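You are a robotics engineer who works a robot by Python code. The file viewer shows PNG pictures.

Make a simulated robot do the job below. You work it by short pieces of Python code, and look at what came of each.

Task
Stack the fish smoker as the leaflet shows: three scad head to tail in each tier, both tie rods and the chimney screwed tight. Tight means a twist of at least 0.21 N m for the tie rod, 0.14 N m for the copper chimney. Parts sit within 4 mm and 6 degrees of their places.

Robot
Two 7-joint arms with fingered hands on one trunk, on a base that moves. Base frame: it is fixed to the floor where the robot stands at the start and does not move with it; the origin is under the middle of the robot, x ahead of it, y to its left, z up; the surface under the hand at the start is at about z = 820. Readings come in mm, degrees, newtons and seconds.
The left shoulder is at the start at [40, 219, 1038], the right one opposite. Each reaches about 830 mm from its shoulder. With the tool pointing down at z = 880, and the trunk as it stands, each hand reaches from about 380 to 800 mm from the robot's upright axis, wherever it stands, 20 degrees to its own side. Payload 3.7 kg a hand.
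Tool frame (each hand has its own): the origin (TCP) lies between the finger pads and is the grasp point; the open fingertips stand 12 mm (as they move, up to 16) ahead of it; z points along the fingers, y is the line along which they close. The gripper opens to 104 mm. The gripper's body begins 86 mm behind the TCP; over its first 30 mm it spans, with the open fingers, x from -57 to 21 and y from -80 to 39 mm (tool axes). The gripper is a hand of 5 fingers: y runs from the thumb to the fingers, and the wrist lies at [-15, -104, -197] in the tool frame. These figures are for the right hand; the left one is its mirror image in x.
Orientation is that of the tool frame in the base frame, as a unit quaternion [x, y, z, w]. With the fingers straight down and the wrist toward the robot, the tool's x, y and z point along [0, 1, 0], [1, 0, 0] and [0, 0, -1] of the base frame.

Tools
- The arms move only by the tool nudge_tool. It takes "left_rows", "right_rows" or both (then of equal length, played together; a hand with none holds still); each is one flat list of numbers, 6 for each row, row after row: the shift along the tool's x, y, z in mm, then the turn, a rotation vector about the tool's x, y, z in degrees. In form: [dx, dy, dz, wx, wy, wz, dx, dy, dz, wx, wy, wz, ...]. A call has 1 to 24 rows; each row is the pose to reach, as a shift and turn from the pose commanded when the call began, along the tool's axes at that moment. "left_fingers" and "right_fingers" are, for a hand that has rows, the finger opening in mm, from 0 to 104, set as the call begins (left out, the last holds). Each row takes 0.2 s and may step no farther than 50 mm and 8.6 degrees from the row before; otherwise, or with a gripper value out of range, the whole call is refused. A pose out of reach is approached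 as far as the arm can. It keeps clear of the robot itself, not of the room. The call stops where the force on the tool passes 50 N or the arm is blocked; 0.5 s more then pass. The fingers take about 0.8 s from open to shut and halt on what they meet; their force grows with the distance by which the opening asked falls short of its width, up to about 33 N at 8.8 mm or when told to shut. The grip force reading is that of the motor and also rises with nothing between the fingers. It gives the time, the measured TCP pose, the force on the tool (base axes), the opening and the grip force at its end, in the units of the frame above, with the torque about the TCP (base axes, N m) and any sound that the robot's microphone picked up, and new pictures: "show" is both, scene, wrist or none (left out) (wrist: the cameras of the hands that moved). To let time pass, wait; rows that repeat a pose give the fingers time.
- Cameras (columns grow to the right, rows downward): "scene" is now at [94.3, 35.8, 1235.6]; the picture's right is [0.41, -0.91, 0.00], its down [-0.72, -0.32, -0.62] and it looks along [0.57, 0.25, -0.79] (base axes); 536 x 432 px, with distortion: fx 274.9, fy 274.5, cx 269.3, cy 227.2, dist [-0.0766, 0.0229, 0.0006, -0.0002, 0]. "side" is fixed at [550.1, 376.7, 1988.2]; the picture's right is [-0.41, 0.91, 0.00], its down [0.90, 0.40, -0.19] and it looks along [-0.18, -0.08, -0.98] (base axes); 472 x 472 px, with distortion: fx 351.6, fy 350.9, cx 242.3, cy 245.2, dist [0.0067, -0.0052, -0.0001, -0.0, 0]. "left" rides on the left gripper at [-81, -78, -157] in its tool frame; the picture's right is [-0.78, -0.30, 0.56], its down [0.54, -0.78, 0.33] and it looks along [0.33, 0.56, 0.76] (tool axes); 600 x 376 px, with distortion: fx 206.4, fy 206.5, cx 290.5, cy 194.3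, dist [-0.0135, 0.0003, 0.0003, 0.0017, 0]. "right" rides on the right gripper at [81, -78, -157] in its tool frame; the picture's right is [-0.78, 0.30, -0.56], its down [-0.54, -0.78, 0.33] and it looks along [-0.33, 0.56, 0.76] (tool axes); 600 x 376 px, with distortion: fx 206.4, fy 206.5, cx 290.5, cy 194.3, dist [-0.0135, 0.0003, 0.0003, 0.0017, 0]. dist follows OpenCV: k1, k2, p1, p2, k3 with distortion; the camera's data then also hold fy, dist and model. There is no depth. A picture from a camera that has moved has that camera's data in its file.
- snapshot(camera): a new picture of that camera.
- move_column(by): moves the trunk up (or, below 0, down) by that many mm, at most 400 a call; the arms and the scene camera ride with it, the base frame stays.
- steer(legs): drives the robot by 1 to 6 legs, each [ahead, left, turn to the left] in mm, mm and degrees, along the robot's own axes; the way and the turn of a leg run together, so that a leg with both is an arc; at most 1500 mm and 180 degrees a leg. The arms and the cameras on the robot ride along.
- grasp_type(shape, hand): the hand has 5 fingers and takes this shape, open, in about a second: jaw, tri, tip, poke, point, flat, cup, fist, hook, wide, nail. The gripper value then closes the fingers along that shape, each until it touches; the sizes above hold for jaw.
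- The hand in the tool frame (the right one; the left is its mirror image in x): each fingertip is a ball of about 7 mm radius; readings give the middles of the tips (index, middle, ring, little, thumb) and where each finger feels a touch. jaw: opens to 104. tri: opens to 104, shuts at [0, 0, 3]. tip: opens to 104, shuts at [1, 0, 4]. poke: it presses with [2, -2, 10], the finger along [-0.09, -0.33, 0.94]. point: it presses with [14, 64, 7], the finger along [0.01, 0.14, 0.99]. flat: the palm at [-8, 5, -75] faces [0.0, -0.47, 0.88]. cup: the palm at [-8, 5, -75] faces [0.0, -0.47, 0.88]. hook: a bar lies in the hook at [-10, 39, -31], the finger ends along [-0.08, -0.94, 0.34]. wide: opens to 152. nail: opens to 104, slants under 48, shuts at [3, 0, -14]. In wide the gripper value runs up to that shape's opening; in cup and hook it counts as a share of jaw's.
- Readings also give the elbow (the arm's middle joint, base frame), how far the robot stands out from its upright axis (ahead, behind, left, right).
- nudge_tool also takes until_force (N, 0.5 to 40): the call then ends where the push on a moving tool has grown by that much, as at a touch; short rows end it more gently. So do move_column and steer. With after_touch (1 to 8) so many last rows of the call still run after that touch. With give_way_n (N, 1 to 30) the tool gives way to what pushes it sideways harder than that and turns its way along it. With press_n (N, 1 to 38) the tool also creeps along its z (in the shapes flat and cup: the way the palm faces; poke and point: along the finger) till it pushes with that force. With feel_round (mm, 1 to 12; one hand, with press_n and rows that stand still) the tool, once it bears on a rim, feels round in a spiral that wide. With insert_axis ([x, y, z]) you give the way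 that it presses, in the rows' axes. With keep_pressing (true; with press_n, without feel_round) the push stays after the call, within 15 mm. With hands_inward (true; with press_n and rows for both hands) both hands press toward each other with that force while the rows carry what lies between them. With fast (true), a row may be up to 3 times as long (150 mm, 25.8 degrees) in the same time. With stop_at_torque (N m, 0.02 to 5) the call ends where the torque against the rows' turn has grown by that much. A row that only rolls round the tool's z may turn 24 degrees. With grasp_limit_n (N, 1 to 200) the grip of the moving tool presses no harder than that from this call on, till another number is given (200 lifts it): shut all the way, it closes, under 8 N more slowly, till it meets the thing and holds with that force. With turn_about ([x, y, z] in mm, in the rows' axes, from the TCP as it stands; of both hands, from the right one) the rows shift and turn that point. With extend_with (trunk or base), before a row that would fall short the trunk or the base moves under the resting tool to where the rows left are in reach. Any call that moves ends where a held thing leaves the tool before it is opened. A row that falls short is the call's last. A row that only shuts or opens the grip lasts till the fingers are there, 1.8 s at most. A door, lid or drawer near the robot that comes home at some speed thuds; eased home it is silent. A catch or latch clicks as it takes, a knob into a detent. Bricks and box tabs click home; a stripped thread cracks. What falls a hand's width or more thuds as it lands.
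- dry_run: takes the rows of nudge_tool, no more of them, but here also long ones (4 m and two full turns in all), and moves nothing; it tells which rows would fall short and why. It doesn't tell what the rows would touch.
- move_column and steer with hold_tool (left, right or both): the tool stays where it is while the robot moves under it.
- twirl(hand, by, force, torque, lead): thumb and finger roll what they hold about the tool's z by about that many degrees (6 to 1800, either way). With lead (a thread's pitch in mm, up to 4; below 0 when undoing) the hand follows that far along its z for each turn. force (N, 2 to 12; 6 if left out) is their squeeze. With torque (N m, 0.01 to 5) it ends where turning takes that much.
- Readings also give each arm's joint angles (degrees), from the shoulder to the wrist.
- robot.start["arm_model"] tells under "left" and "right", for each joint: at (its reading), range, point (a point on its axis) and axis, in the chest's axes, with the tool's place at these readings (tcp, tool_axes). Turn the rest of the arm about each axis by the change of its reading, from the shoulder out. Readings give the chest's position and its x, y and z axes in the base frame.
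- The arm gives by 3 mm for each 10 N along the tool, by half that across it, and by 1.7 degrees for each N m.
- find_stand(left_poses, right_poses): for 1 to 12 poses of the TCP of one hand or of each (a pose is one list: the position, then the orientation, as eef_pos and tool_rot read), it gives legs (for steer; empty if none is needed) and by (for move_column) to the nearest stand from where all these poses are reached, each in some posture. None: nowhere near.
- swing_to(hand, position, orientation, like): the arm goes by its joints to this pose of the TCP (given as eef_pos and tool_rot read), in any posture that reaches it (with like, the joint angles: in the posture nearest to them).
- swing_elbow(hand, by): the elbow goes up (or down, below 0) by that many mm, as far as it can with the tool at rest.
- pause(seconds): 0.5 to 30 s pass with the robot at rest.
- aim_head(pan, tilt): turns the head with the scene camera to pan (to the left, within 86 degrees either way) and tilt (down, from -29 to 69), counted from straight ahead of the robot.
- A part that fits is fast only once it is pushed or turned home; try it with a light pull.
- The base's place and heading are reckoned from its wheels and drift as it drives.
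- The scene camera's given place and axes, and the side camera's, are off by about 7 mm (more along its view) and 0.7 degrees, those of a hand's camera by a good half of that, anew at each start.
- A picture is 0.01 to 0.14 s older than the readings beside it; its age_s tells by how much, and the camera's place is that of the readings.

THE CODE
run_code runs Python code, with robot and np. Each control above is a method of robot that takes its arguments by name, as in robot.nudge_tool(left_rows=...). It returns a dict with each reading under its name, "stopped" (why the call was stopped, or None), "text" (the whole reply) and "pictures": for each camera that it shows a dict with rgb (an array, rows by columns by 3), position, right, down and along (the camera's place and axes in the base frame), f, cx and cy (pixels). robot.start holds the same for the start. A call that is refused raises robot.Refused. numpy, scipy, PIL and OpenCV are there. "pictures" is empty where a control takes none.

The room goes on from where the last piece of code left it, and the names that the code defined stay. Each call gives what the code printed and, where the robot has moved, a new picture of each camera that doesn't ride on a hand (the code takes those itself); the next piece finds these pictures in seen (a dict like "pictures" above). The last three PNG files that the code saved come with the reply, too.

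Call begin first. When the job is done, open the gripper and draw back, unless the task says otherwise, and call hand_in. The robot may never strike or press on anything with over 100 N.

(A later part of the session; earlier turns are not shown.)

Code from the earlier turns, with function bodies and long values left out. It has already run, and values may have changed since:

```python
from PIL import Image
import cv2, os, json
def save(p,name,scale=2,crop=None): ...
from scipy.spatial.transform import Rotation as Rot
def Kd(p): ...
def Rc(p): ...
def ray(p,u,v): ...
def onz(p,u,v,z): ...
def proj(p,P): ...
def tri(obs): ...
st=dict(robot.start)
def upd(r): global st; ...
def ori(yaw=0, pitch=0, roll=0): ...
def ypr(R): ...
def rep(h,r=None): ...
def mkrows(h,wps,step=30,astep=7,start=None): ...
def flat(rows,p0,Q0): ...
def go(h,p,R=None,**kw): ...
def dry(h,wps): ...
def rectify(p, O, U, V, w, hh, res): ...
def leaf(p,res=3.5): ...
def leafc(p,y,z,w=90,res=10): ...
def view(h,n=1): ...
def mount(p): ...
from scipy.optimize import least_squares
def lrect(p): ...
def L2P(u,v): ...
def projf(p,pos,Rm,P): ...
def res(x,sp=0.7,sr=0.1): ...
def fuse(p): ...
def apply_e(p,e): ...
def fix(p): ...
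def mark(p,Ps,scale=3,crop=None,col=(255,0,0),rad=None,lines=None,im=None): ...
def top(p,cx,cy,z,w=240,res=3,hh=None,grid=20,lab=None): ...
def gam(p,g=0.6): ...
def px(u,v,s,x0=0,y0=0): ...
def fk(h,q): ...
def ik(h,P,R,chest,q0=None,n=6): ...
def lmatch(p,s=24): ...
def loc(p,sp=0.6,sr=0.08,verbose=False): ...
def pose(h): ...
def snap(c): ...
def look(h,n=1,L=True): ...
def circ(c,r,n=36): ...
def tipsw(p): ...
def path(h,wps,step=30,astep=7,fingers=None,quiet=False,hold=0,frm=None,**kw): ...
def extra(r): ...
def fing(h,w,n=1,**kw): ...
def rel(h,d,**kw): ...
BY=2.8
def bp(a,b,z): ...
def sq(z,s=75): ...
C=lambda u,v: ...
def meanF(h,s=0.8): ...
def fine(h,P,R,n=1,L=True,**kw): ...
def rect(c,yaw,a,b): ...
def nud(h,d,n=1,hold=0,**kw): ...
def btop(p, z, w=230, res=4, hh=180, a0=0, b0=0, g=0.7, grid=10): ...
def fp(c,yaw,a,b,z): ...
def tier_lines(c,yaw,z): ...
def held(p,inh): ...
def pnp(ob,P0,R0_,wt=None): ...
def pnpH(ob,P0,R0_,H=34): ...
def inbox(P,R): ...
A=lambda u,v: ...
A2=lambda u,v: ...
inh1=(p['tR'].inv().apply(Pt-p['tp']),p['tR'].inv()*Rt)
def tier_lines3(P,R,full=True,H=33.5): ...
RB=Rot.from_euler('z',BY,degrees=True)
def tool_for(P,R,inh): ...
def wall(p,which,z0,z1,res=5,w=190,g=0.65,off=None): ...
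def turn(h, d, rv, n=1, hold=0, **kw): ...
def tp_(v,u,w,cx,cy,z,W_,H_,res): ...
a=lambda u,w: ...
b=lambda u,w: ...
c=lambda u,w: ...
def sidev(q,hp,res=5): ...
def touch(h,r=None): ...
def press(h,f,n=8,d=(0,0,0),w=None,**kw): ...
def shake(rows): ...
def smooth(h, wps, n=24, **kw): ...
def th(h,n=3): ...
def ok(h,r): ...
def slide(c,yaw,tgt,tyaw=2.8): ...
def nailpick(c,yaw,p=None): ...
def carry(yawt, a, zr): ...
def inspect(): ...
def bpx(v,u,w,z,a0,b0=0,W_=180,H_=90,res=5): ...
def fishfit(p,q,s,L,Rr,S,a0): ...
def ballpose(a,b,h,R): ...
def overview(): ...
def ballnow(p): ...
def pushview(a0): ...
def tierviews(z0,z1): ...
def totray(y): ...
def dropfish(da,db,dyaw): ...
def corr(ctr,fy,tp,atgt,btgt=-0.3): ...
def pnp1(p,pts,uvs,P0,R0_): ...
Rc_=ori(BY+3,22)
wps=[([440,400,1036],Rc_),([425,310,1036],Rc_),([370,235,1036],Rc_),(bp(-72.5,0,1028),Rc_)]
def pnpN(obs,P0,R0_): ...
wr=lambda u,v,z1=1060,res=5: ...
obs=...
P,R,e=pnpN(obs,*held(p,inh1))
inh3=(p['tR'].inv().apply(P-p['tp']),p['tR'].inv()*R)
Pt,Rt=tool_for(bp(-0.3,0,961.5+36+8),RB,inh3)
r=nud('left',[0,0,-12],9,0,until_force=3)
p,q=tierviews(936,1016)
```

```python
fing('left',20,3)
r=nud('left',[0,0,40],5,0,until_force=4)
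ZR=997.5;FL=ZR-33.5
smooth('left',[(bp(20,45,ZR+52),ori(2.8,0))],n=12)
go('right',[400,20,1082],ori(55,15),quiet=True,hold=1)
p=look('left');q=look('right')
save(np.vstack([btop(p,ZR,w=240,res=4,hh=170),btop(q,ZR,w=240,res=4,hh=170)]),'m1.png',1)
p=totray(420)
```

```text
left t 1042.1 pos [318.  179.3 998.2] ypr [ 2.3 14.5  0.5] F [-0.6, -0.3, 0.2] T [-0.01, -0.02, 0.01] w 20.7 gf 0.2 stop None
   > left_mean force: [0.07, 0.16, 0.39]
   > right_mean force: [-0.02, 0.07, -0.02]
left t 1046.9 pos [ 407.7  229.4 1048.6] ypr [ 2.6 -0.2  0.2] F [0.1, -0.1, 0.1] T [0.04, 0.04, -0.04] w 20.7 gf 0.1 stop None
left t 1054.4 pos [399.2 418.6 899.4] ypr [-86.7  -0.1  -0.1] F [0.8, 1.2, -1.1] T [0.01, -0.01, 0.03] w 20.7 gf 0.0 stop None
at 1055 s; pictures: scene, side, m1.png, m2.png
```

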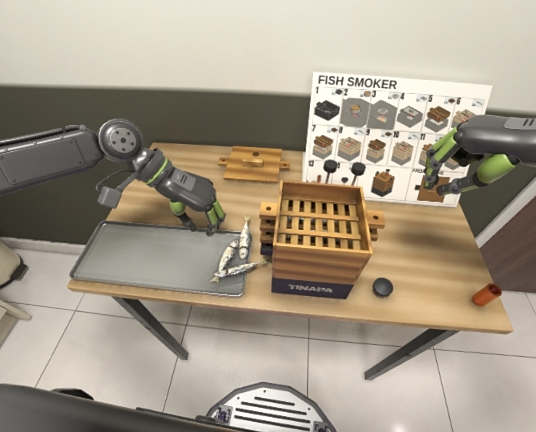

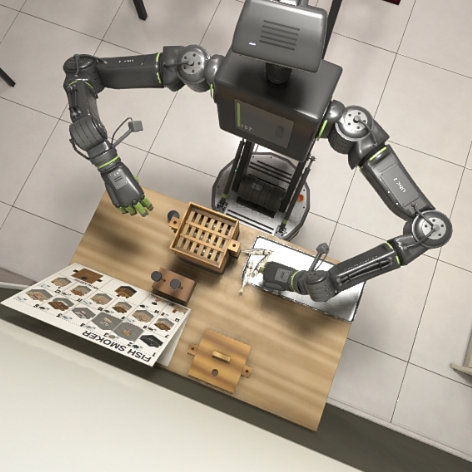

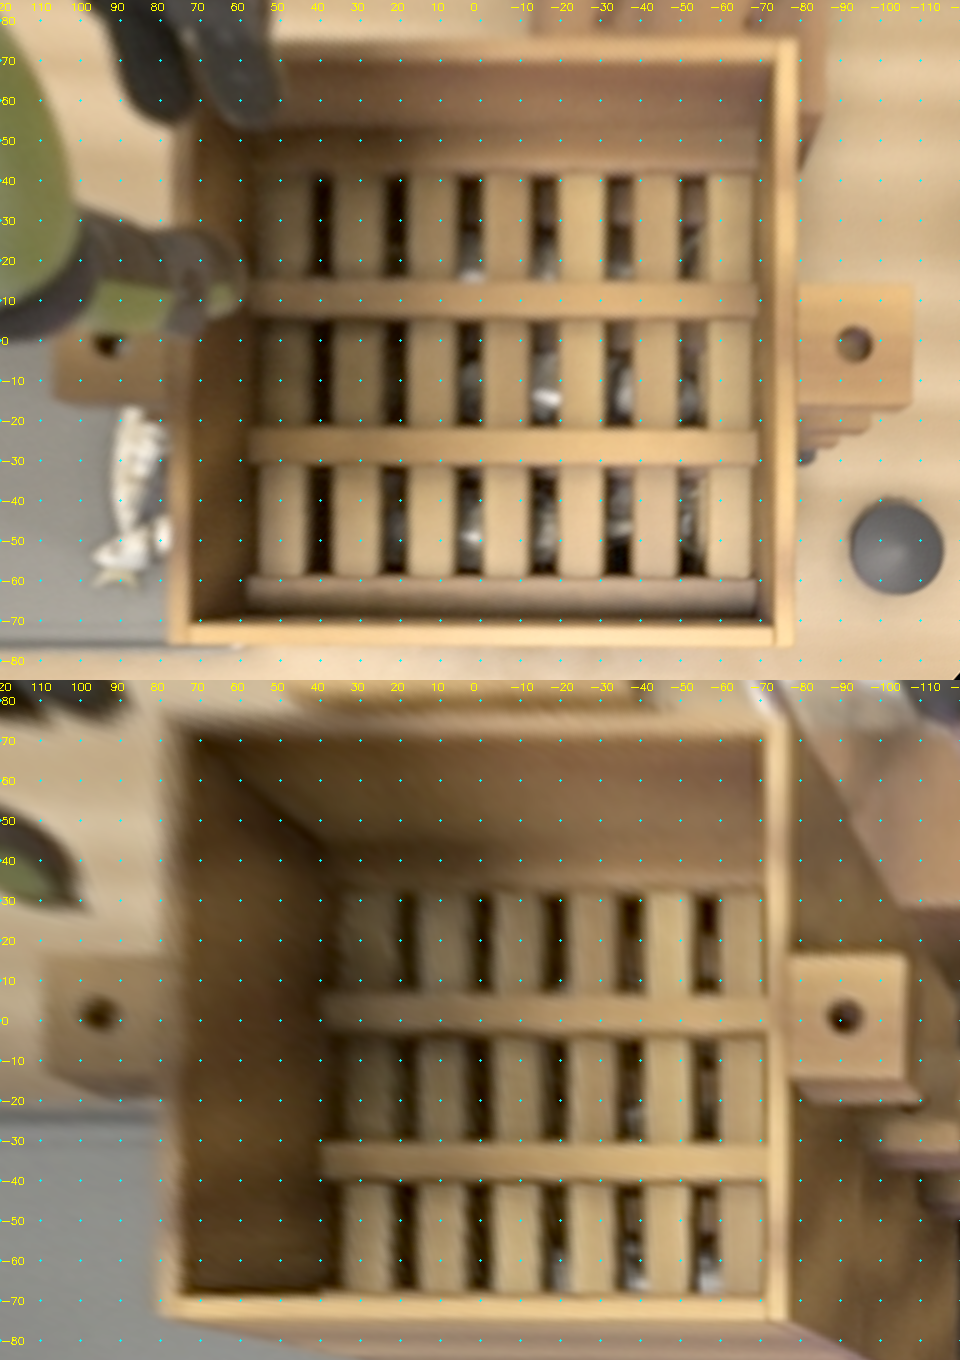

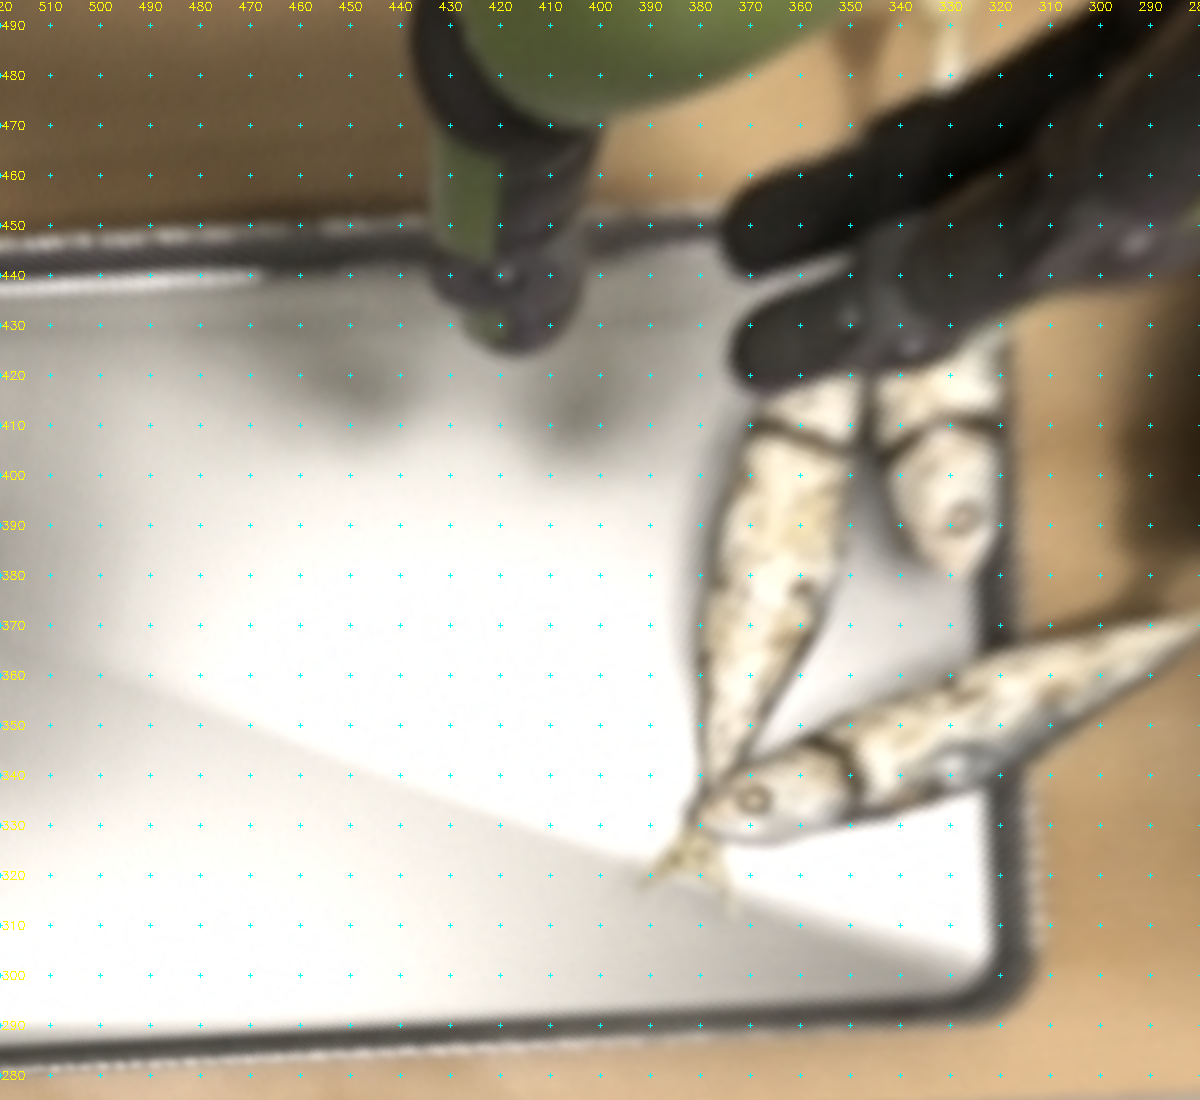

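```python
pa=p
path('left',[([420,450,900],ori(-60,25)),([425,430,862],ori(-60,35))],step=15,hold=1)
pb=look('left')
path('left',[([420,440,900],ori(-30,15)),([390,400,900],ori(0,10))],step=15,hold=1)
pc=look('left')
save(np.vstack([gam(pb,0.9),gam(pc,0.9)]) if not isinstance(gam(pb,0.9),dict) else np.vstack([pb['rgb'],pc['rgb']]),'m1.png',2.5)
save(top(pc,400,345,838,160,6,hh=240,grid=10),'m2.png',1)
```

```text
left t 1057.3 pos [425.2 430.7 862.7] ypr [-60.2  35.4  -0.1] F [0.4, -0.5, 0.0] T [0.01, 0.0, 0.02] w 20.7 gf 0.2 stop None
left t 1061.5 pos [390.6 399.4 901.1] ypr [-0.1 10.1  0.2] F [0.1, 0.5, 0.7] T [0.02, 0.01, 0.0] w 20.7 gf 0.0 stop None
at 1062 s; pictures: scene, side, m1.png, m2.png
```

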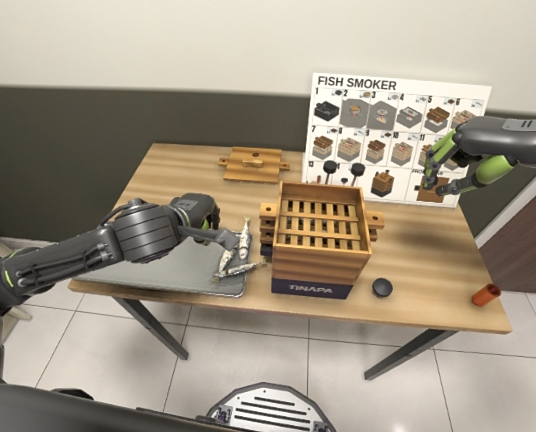

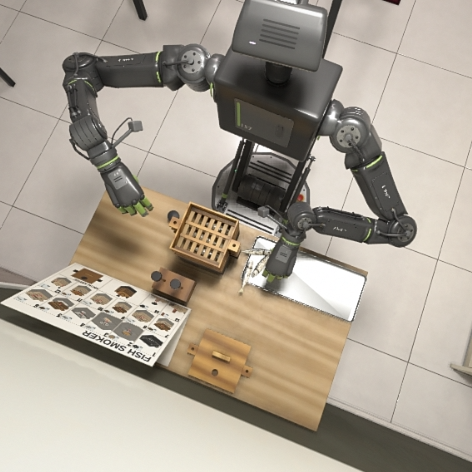

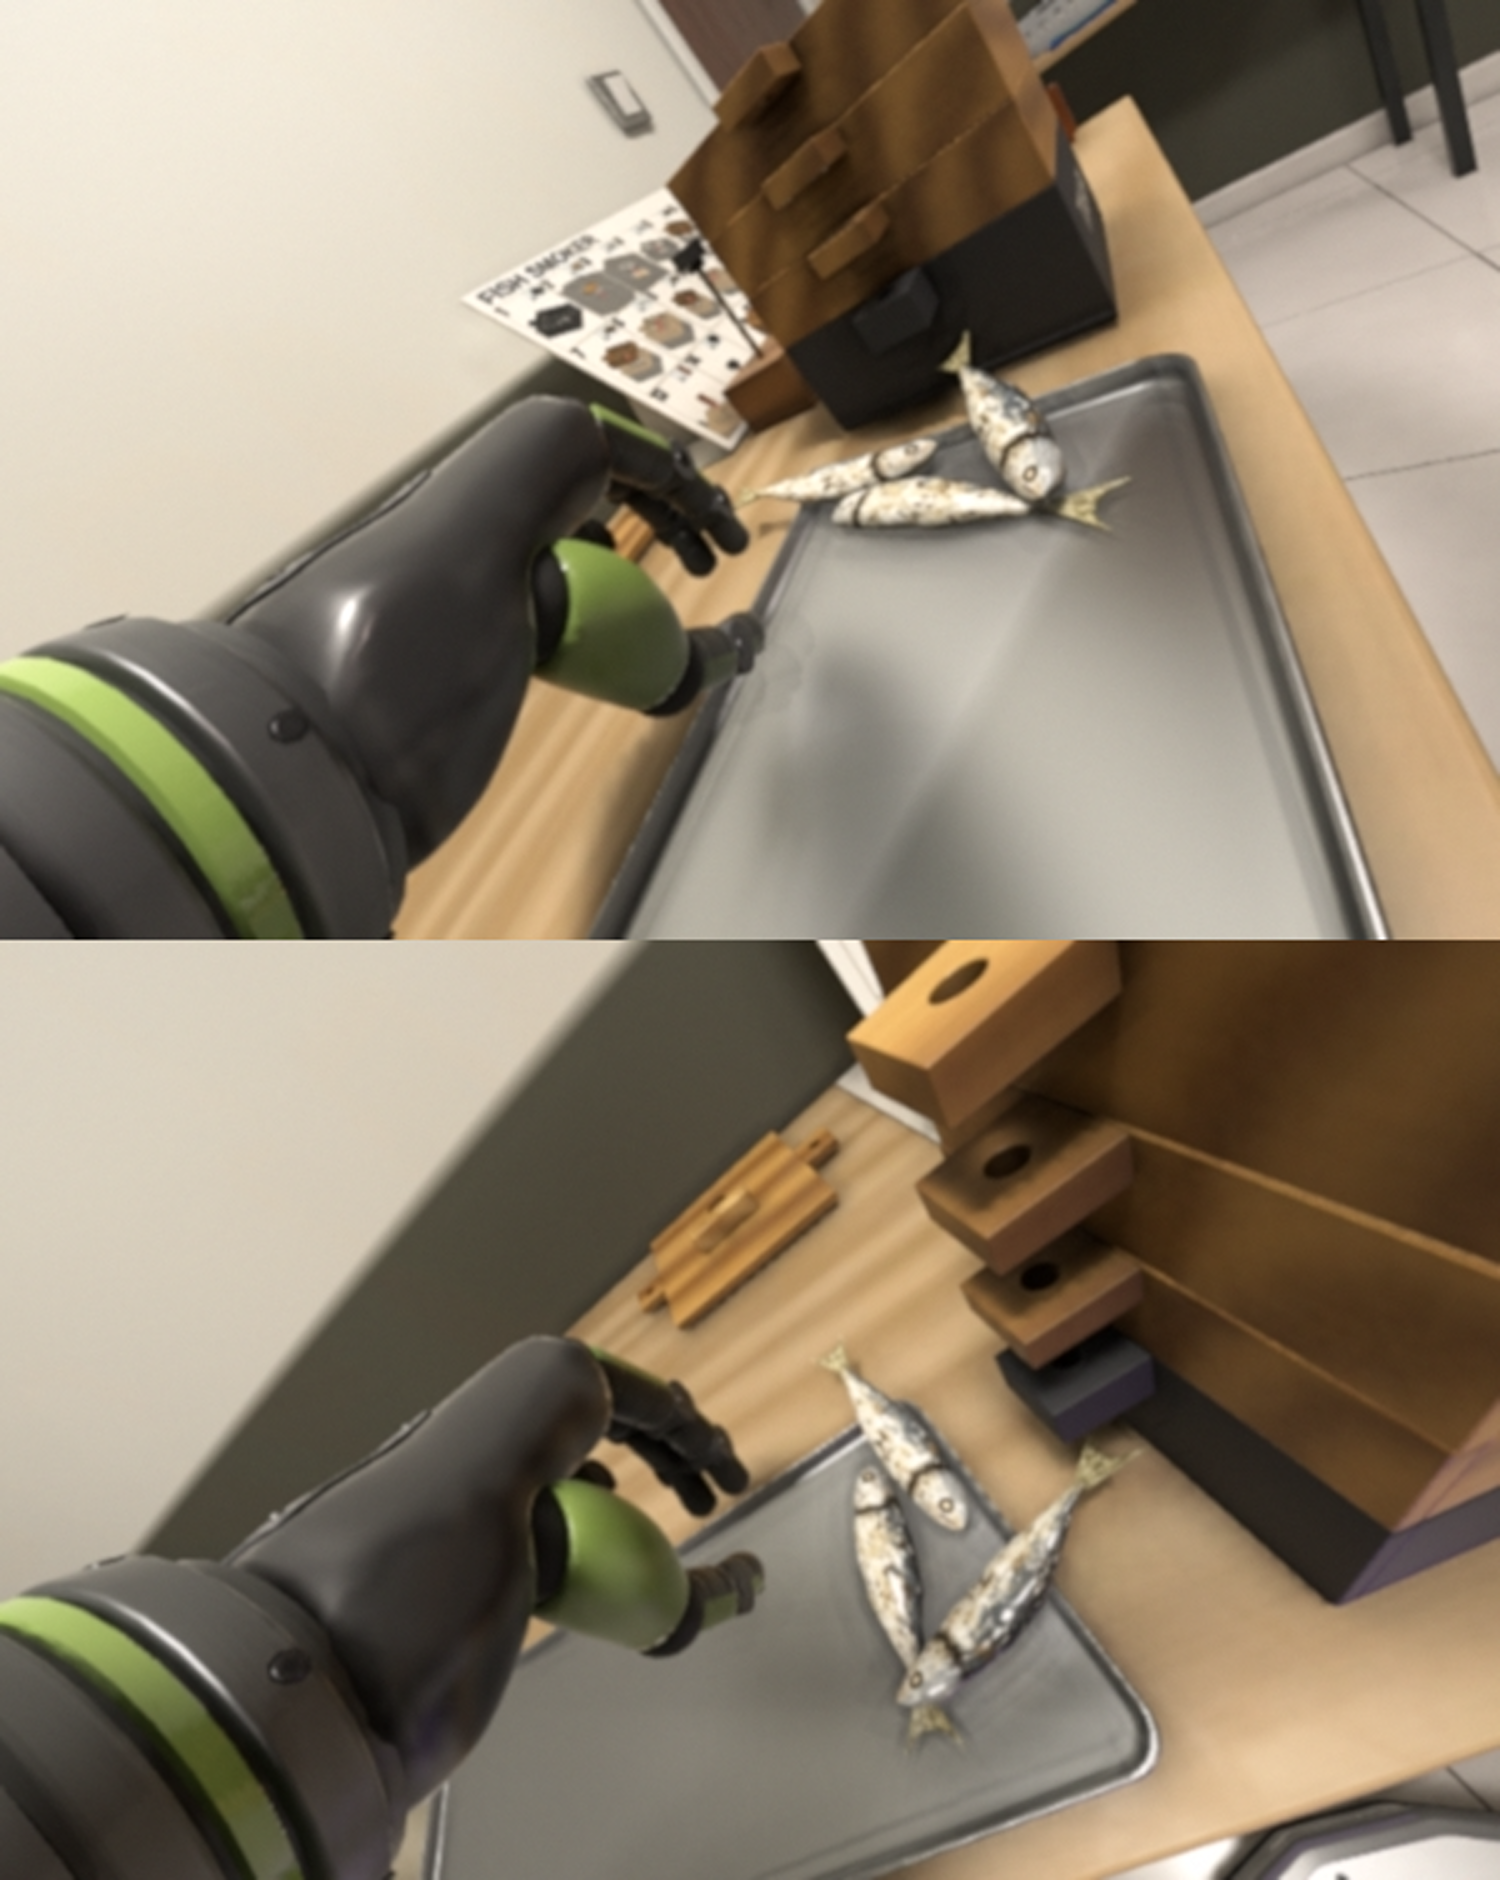

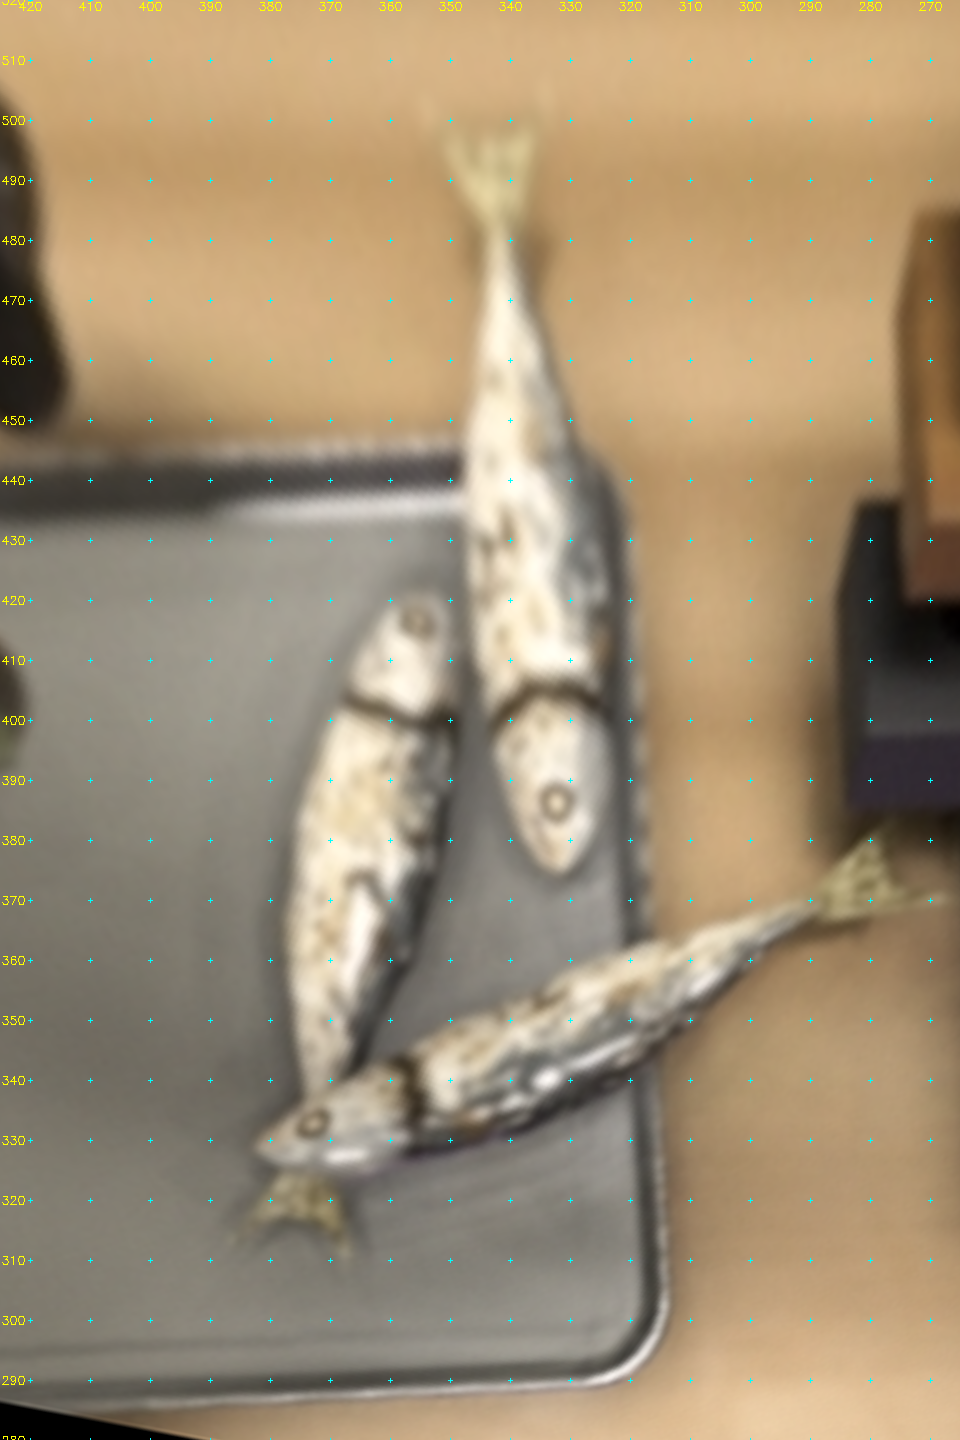

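```python
go('left',[400,470,905],ori(-20,5),quiet=True,step=15)
f1=lambda u,v:(pb,*px(u,v,2.5));f2=lambda u,v:(pc,*px(u,v-940,2.5))
f0=lambda u,v:(pa,*proj(pa,np.array([495-v/5,520-u/5,828]))[0])
for n,ob in {'A nose':[f1(936,441),f2(962,1529),f0(950,577)],'A eye':[f1(914,450),f2(947,1505),f0(962,517)],'A ped':[f1(757,494),f2(842,1372)],
 'B nose':[f1(1040,503),f2(898,1700),f0(698,822)],'B eye':[f1(1031,473),f2(915,1679),f0(755,800)],'B ped':[f1(964,370),f2(1081,1485)],'1 nose':[f1(832,516),f2(872,1464)],'1 fork':[f1(1094,507),f2(932,1732),f0(686,872)]}.items():
    print(n,*tri(ob))
Image.fromarray(np.hstack([cv2.resize(np.asarray(pb['rgb'])[120:230,285:460],None,fx=6,fy=6,interpolation=cv2.INTER_CUBIC),cv2.resize(np.asarray(pc['rgb'])[150:330,315:465],None,fx=6*110/180,fy=6*110/180,interpolation=cv2.INTER_CUBIC)])).save('m1.png')
```

```text
A nose [377.  332.6 833.6] [1.1 0.7 1.5]
A eye [388.5 332.  833.6] [0.8 0.4 1.1]
A ped [476.  342.3 843.3] [0.7 0.7]
B nose [330.5 383.6 832.2] [1.1 0.5 1.1]
B eye [333.6 373.4 836. ] [0.4 0.2 0.5]
B ped [367.6 289.5 841.4] [0.2 0.2]
1 nose [430.9 353.9 824.5] [0.9 0.9]
1 fork [319.8 379.7 822. ] [0.4 1.3 1.1]
at 1063 s; pictures: scene, side, m1.png
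```

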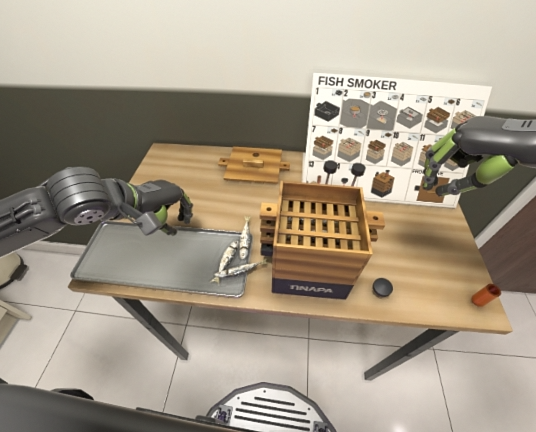

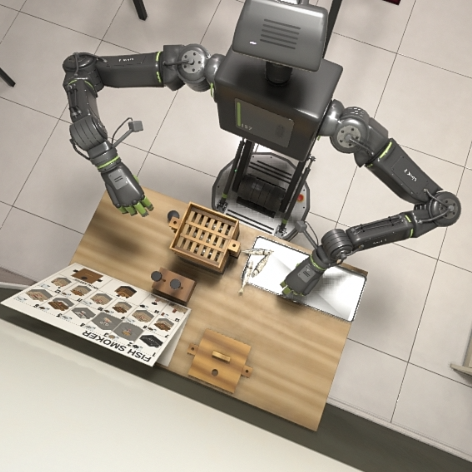

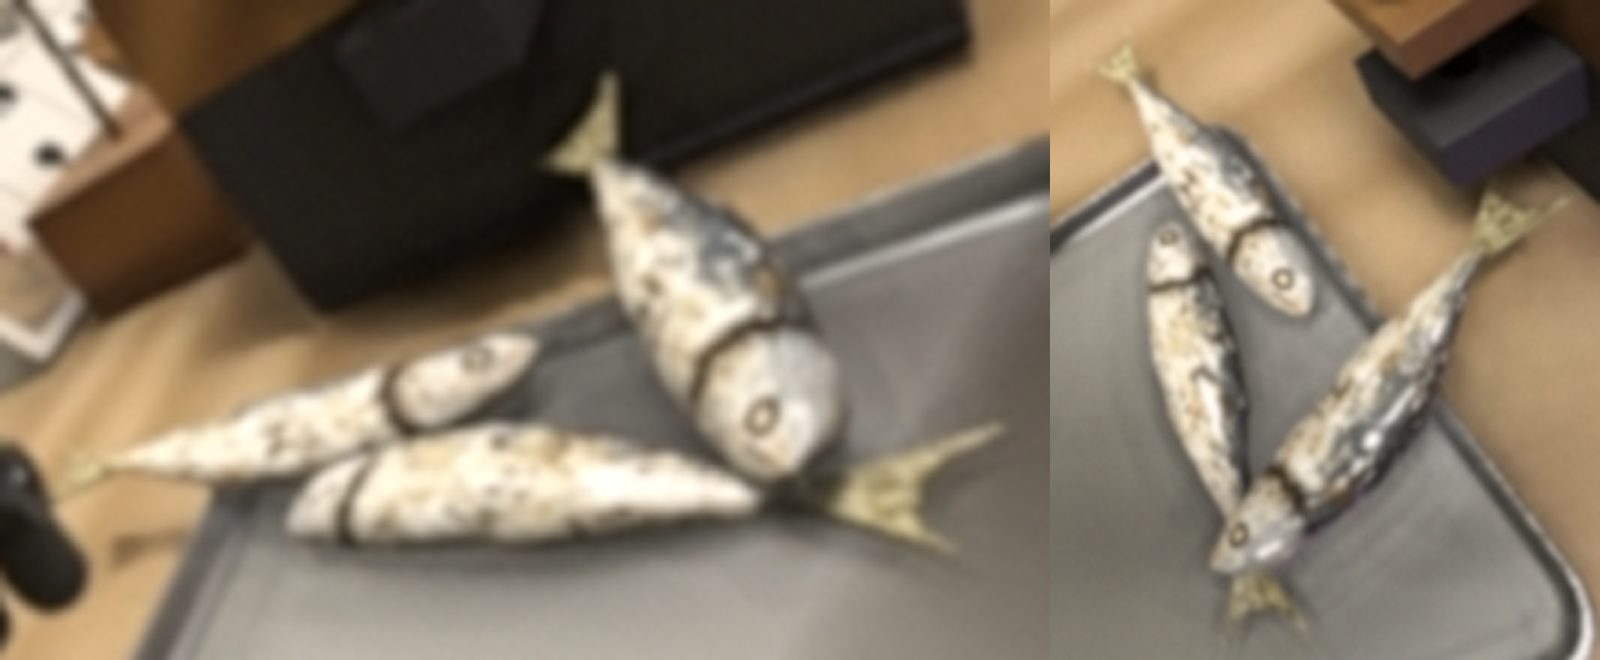

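```python
Rk=ori(-102,10)
upd(robot.nudge_tool(left_rows=[0.]*6,left_fingers=30))
path('left',[([385,420,885],ori(-80,10)),([377,372,868],Rk)],step=15,hold=1,until_force=3) if False else path('left',[([385,420,885],ori(-80,10)),([377,380,872],Rk)],step=15,hold=1)
p=fine('left',[377,370.5,856],Rk,until_force=2.5)
s=snap('scene');save(s,'m1.png',4,crop=(150,150,330,320))
print(tipsw(p))
save(top(p,390,360,835,140,6,hh=160,grid=10),'m2.png',1)
```

```text
left t 1067.4 pos [376.3 378.7 871.9] ypr [-102.    10.1   -0.2] F [0.6, -0.7, -0.8] T [0.01, -0.02, -0.01] w 30.4 gf 0.1 stop None
at [376.4 370.9 855.9] [-102.1    9.9    0.1]
[[363.7 351.1 855.3]
 [381.3 347.3 855.6]
 [404.2 381.8 909.3]
 [415.1 381.3 916.8]
 [381.2 392.7 848.9]]
at 1070 s; pictures: scene, side, m1.png, m2.png
```

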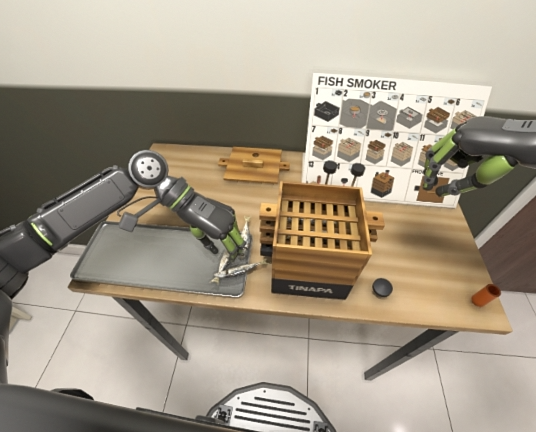

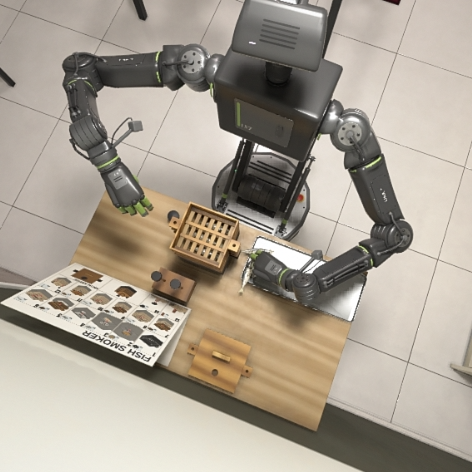

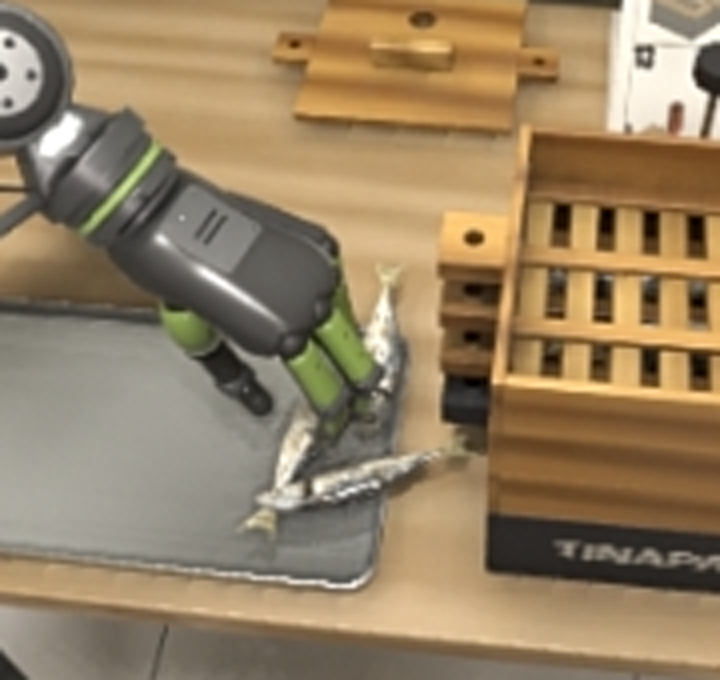

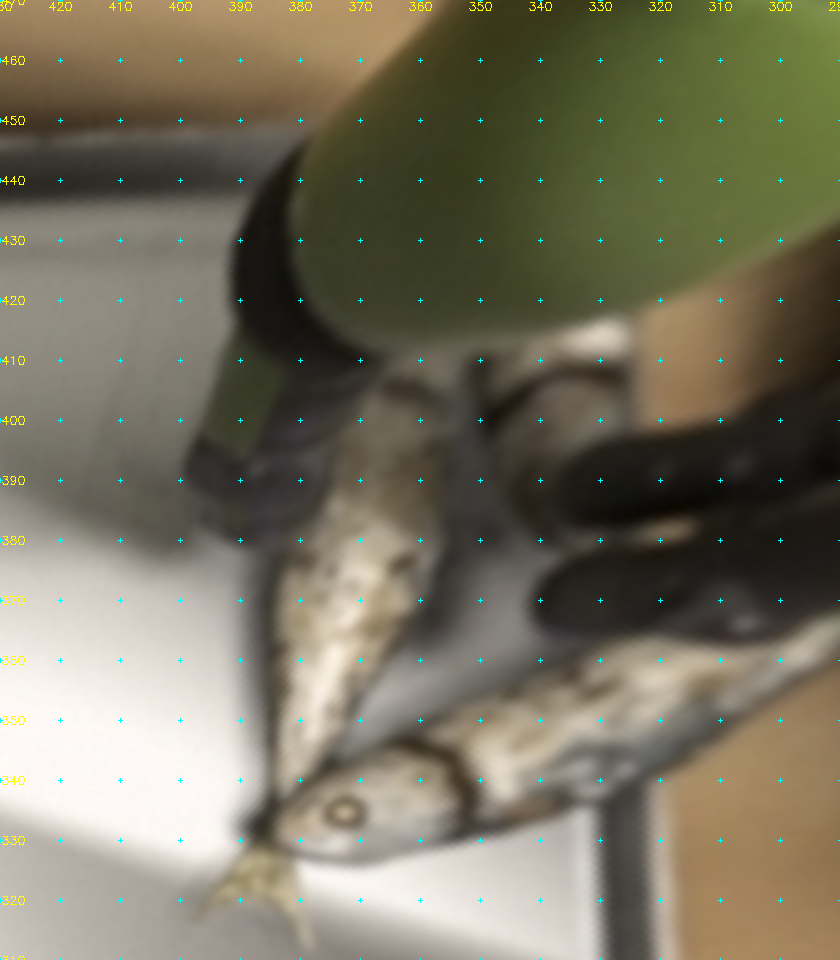

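```python
r=nud('left',[0,-0.5,-18.5],7,0,until_force=1.5);rep('left');print(r.get('left_touch'))
r=turn('left',[2,25,0],[0,0,0],6,0,until_force=3)
p=look('left');im1=top(p,380,385,830,170,4,hh=170,grid=10)
if not r['stopped']:
    r=turn('left',[-6,100,0],[0,0,14],16,1,until_force=3)
nud('left',[0,-4,0],1,0);nud('left',[0,0,45],4,1)
go('left',[400,470,900],ori(-87,0),quiet=True,hold=1)
p=look('left');save(top(p,385,420,828,260,5,hh=220,grid=10),'m2.png',1);save(im1,'m1.png',1)
```

```text
> stopped in row 7 (left hand): the force on the tool changed by as much as was asked; the commanded pose now lies on the row's line, as far along as the tool got
left t 1071.9 pos [375.2 370.4 840.4] ypr [-102.1    9.8    0.1] F [0.7, 0.0, 1.0] T [0.03, 0.03, 0.0] w 30.5 gf 0.1 stop stopped in row 7 (left hand): the force on the tool changed by as much as was asked; the commanded pose now lies on the row's line, as far along as the tool got
[None, None, None, None, [-3.4, -26.6, 12.2]]
at 1082 s; pictures: scene, side, m2.png, m1.png
```

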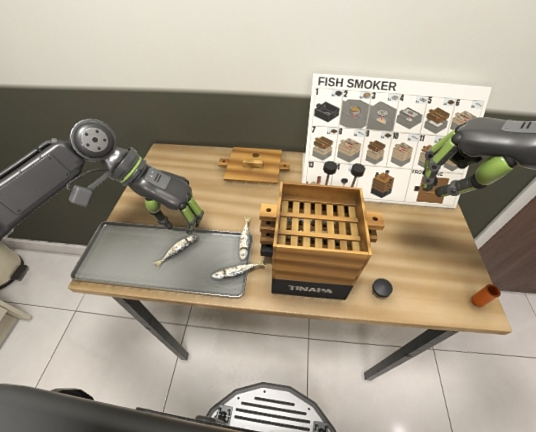

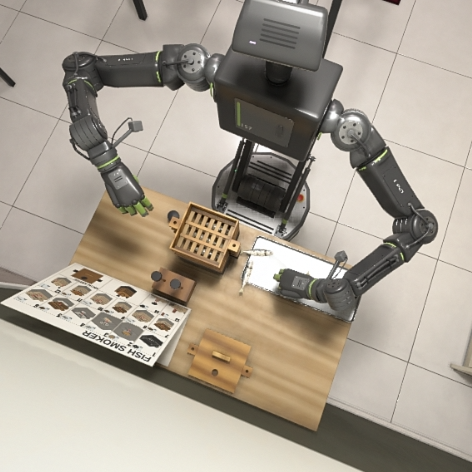

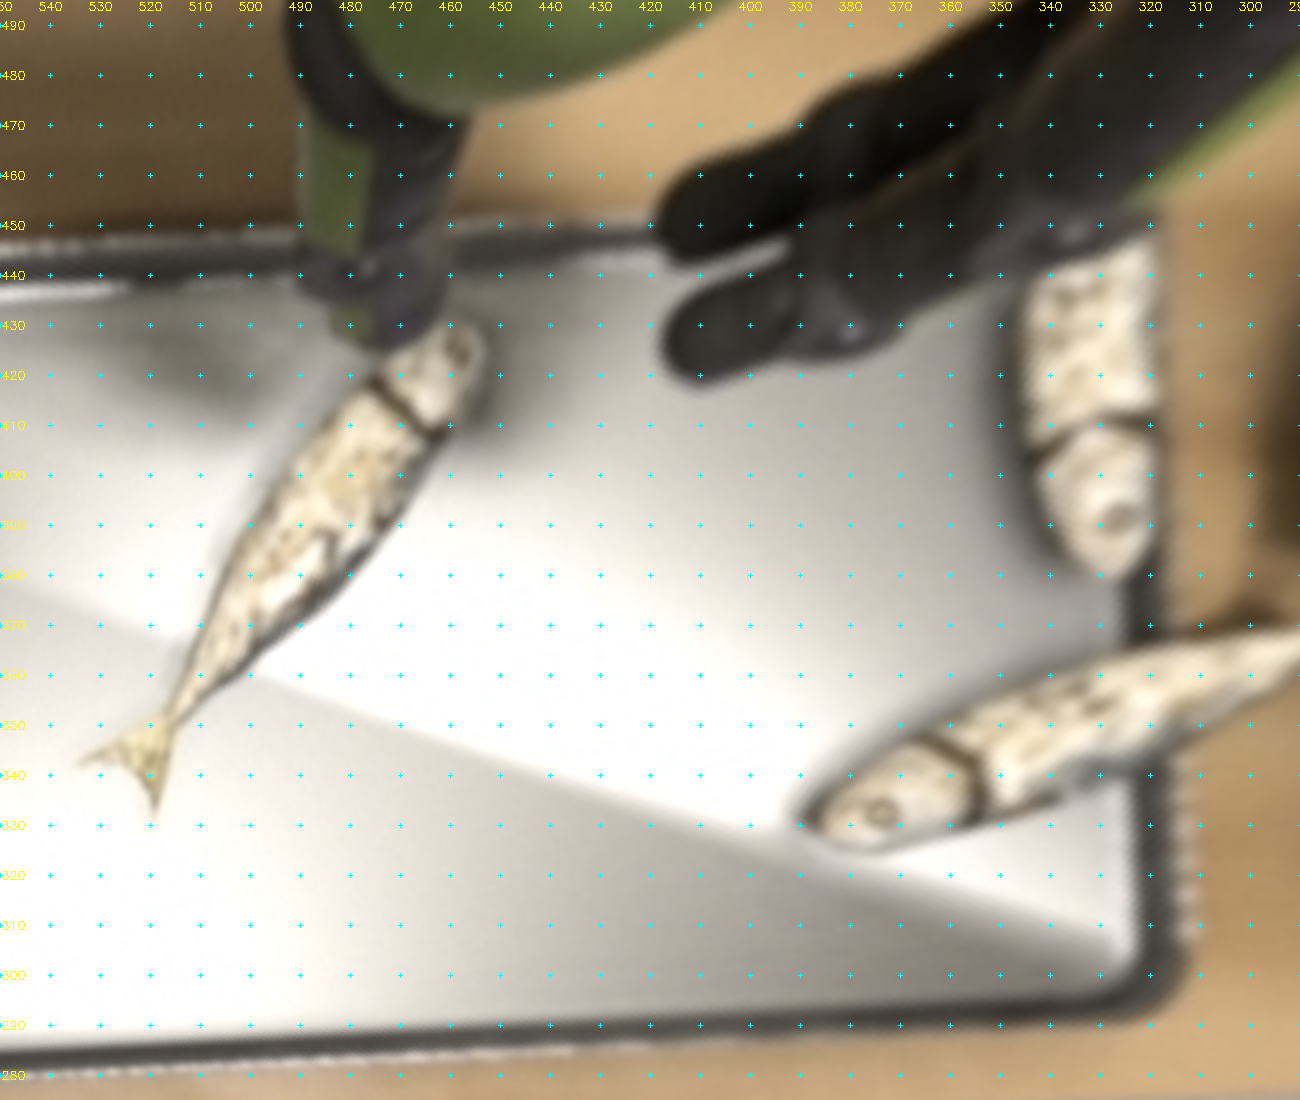

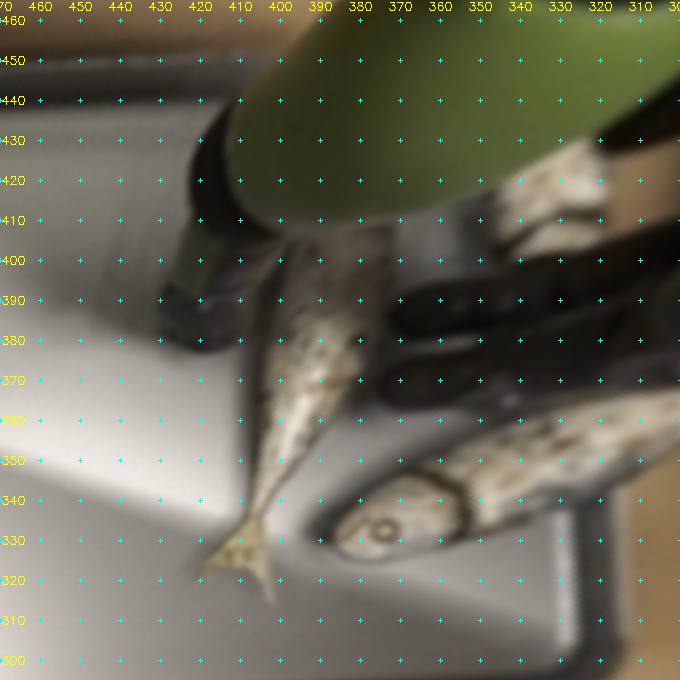

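```python
upd(robot.grasp_type(shape='nail',hand='left'));upd(robot.nudge_tool(left_rows=[0.]*12,left_fingers=38))
go('left',[395,484,880],ori(-127,0),quiet=True,hold=1)
pg=nailpick((392.5,484.2),-37.1,None)
if pg is not None:
    if carry(-177.2,1,ZR):
        p,q=inspect()
```

```text
at [394.2 482.2 828.3] [-127.    -0.1   -0. ]
press [394.2 481.2 817. ] [0.5, -0.3, 2.5] 37.8 0.0 [[-4.8, 21.9, -6.1], None, None, None, None] None
press [394.8 482.9 816.7] [-0.3, 0.8, 2.9] 19.6 4.8 [[-3.3, 12.8, -12.4], None, None, None, [-2.4, -12.8, -14.9]] None
1098.7 [394.3 482.6 832.1] 18.7 5.0 [[-2.6, 11.6, -11.8], None, None, None, [-1.8, -13.6, -14.2]] None
1099.7 [[-2.7, 11.6, -11.8], [-2.3, -12.5, -14.0]] 18.7 4.9 [[-3.3, 15.7, -14.0], [-2.1, -18.7, -14.0]]
left t 1105.1 pos [410.1 429.4 856.3] ypr [-177.2   -0.1   -0.4] F [0.0, -0.3, -0.1] T [0.0, -0.01, 0.0] w 18.7 gf 4.9 stop None
   > left_touch: [[-2.7, 12.2, -10.8], -, -, -, [-1.6, -12.8, -14.0]]
left t 1109.9 pos [ 424.7  410.2 1011.4] ypr [-177.1    0.     0.2] F [-0.1, 0.3, -0.2] T [0.02, -0.04, -0.01] w 18.1 gf 4.6 stop None
   > left_touch: [[-3.4, 10.5, -11.6], -, -, -, [-2.2, -13.3, -13.6]]
left t 1123.2 pos [ 391.8  171.4 1011.6] ypr [-177.1    0.     0.2] F [-0.4, 0.5, 0.1] T [0.03, -0.01, 0.0] w 19.8 gf 5.4 stop None
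   > left_touch: [[-3.3, 11.5, -13.3], -, -, -, [-2.0, -12.6, -15.8]]
(array([   0.5,  -13. , 1012. ]), array([-179.8,   -0.1,    0.2])) None
at 1124 s; pictures: scene, side, m2.png
```

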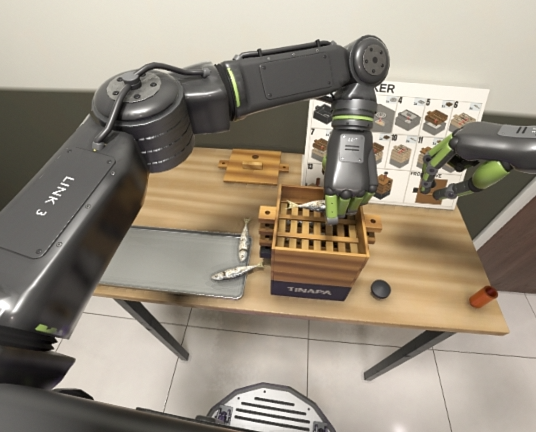

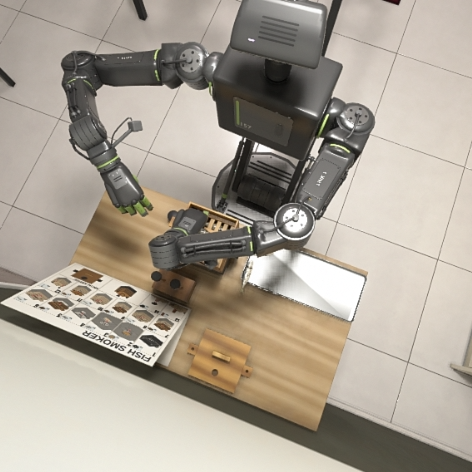

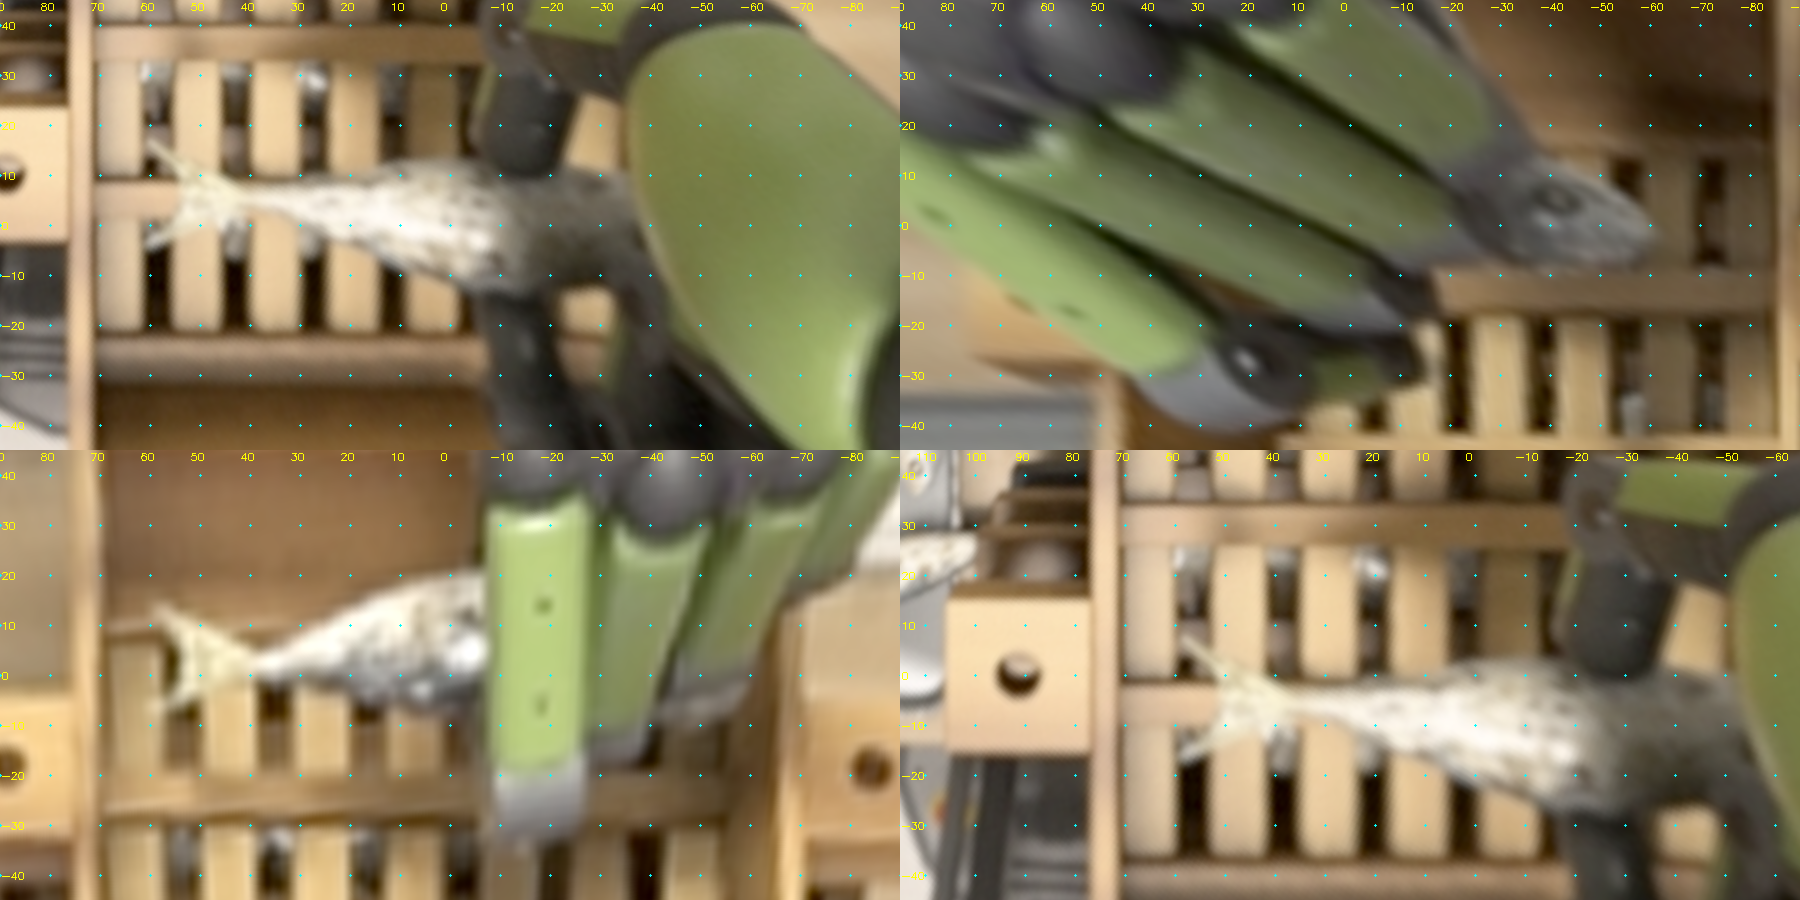

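```python
r=turn('left',RB.apply([-2.5,-0.8,0]),[0,0,2.3],1,1)
r=nud('left',[0,0,-53],18,0,until_force=1.5);rep('left');print(r.get('left_touch'))
p=look('left');print(inbox(p['tp'],p['tR'])[0]);im1=btop(p,FL+4,w=180,res=6,hh=80)
if abs(pose('left')[0][2]-(FL-2))<4:
    nud('left',[0,0,1.0],1,1)
    r=upd(robot.nudge_tool(left_rows=[0.]*18,left_fingers=34));print(r.get('left_touch'),st['left_wrist_force'],st['left_gripper_width'],r.get('heard'))
    nud('left',[0,0,55],6,1)
    nud('left',RB.apply([-10,-40,0])+[0,0,20],3,1)
    p=look('left');save(np.vstack([im1,btop(p,FL+4,w=180,res=6,hh=80)]),'m2.png',1)
```

```text
> stopped in row 18 (left hand): the force on the tool changed by as much as was asked; the commanded pose now lies on the row's line, as far along as the tool go
left t 1129.3 pos [388.9 168.1 963.1] ypr [-174.9   -0.3   -0.1] F [0.9, 0.6, 0.0] T [0.0, -0.02, -0.02] w 20.1 gf 5.0 stop stopped in row 18 (left hand): the force on the tool changed by as much as was asked; the commanded pose now lies on the row's line, as far along as the tool got
[[-3.1, 12.2, -13.4], None, None, None, [-2.7, -12.7, -13.8]]
[ -2.2 -15.4 962.8]
None [0.2, -0.4, 0.6] 34.6 None
at 1135 s; pictures: scene, side, m2.png
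```

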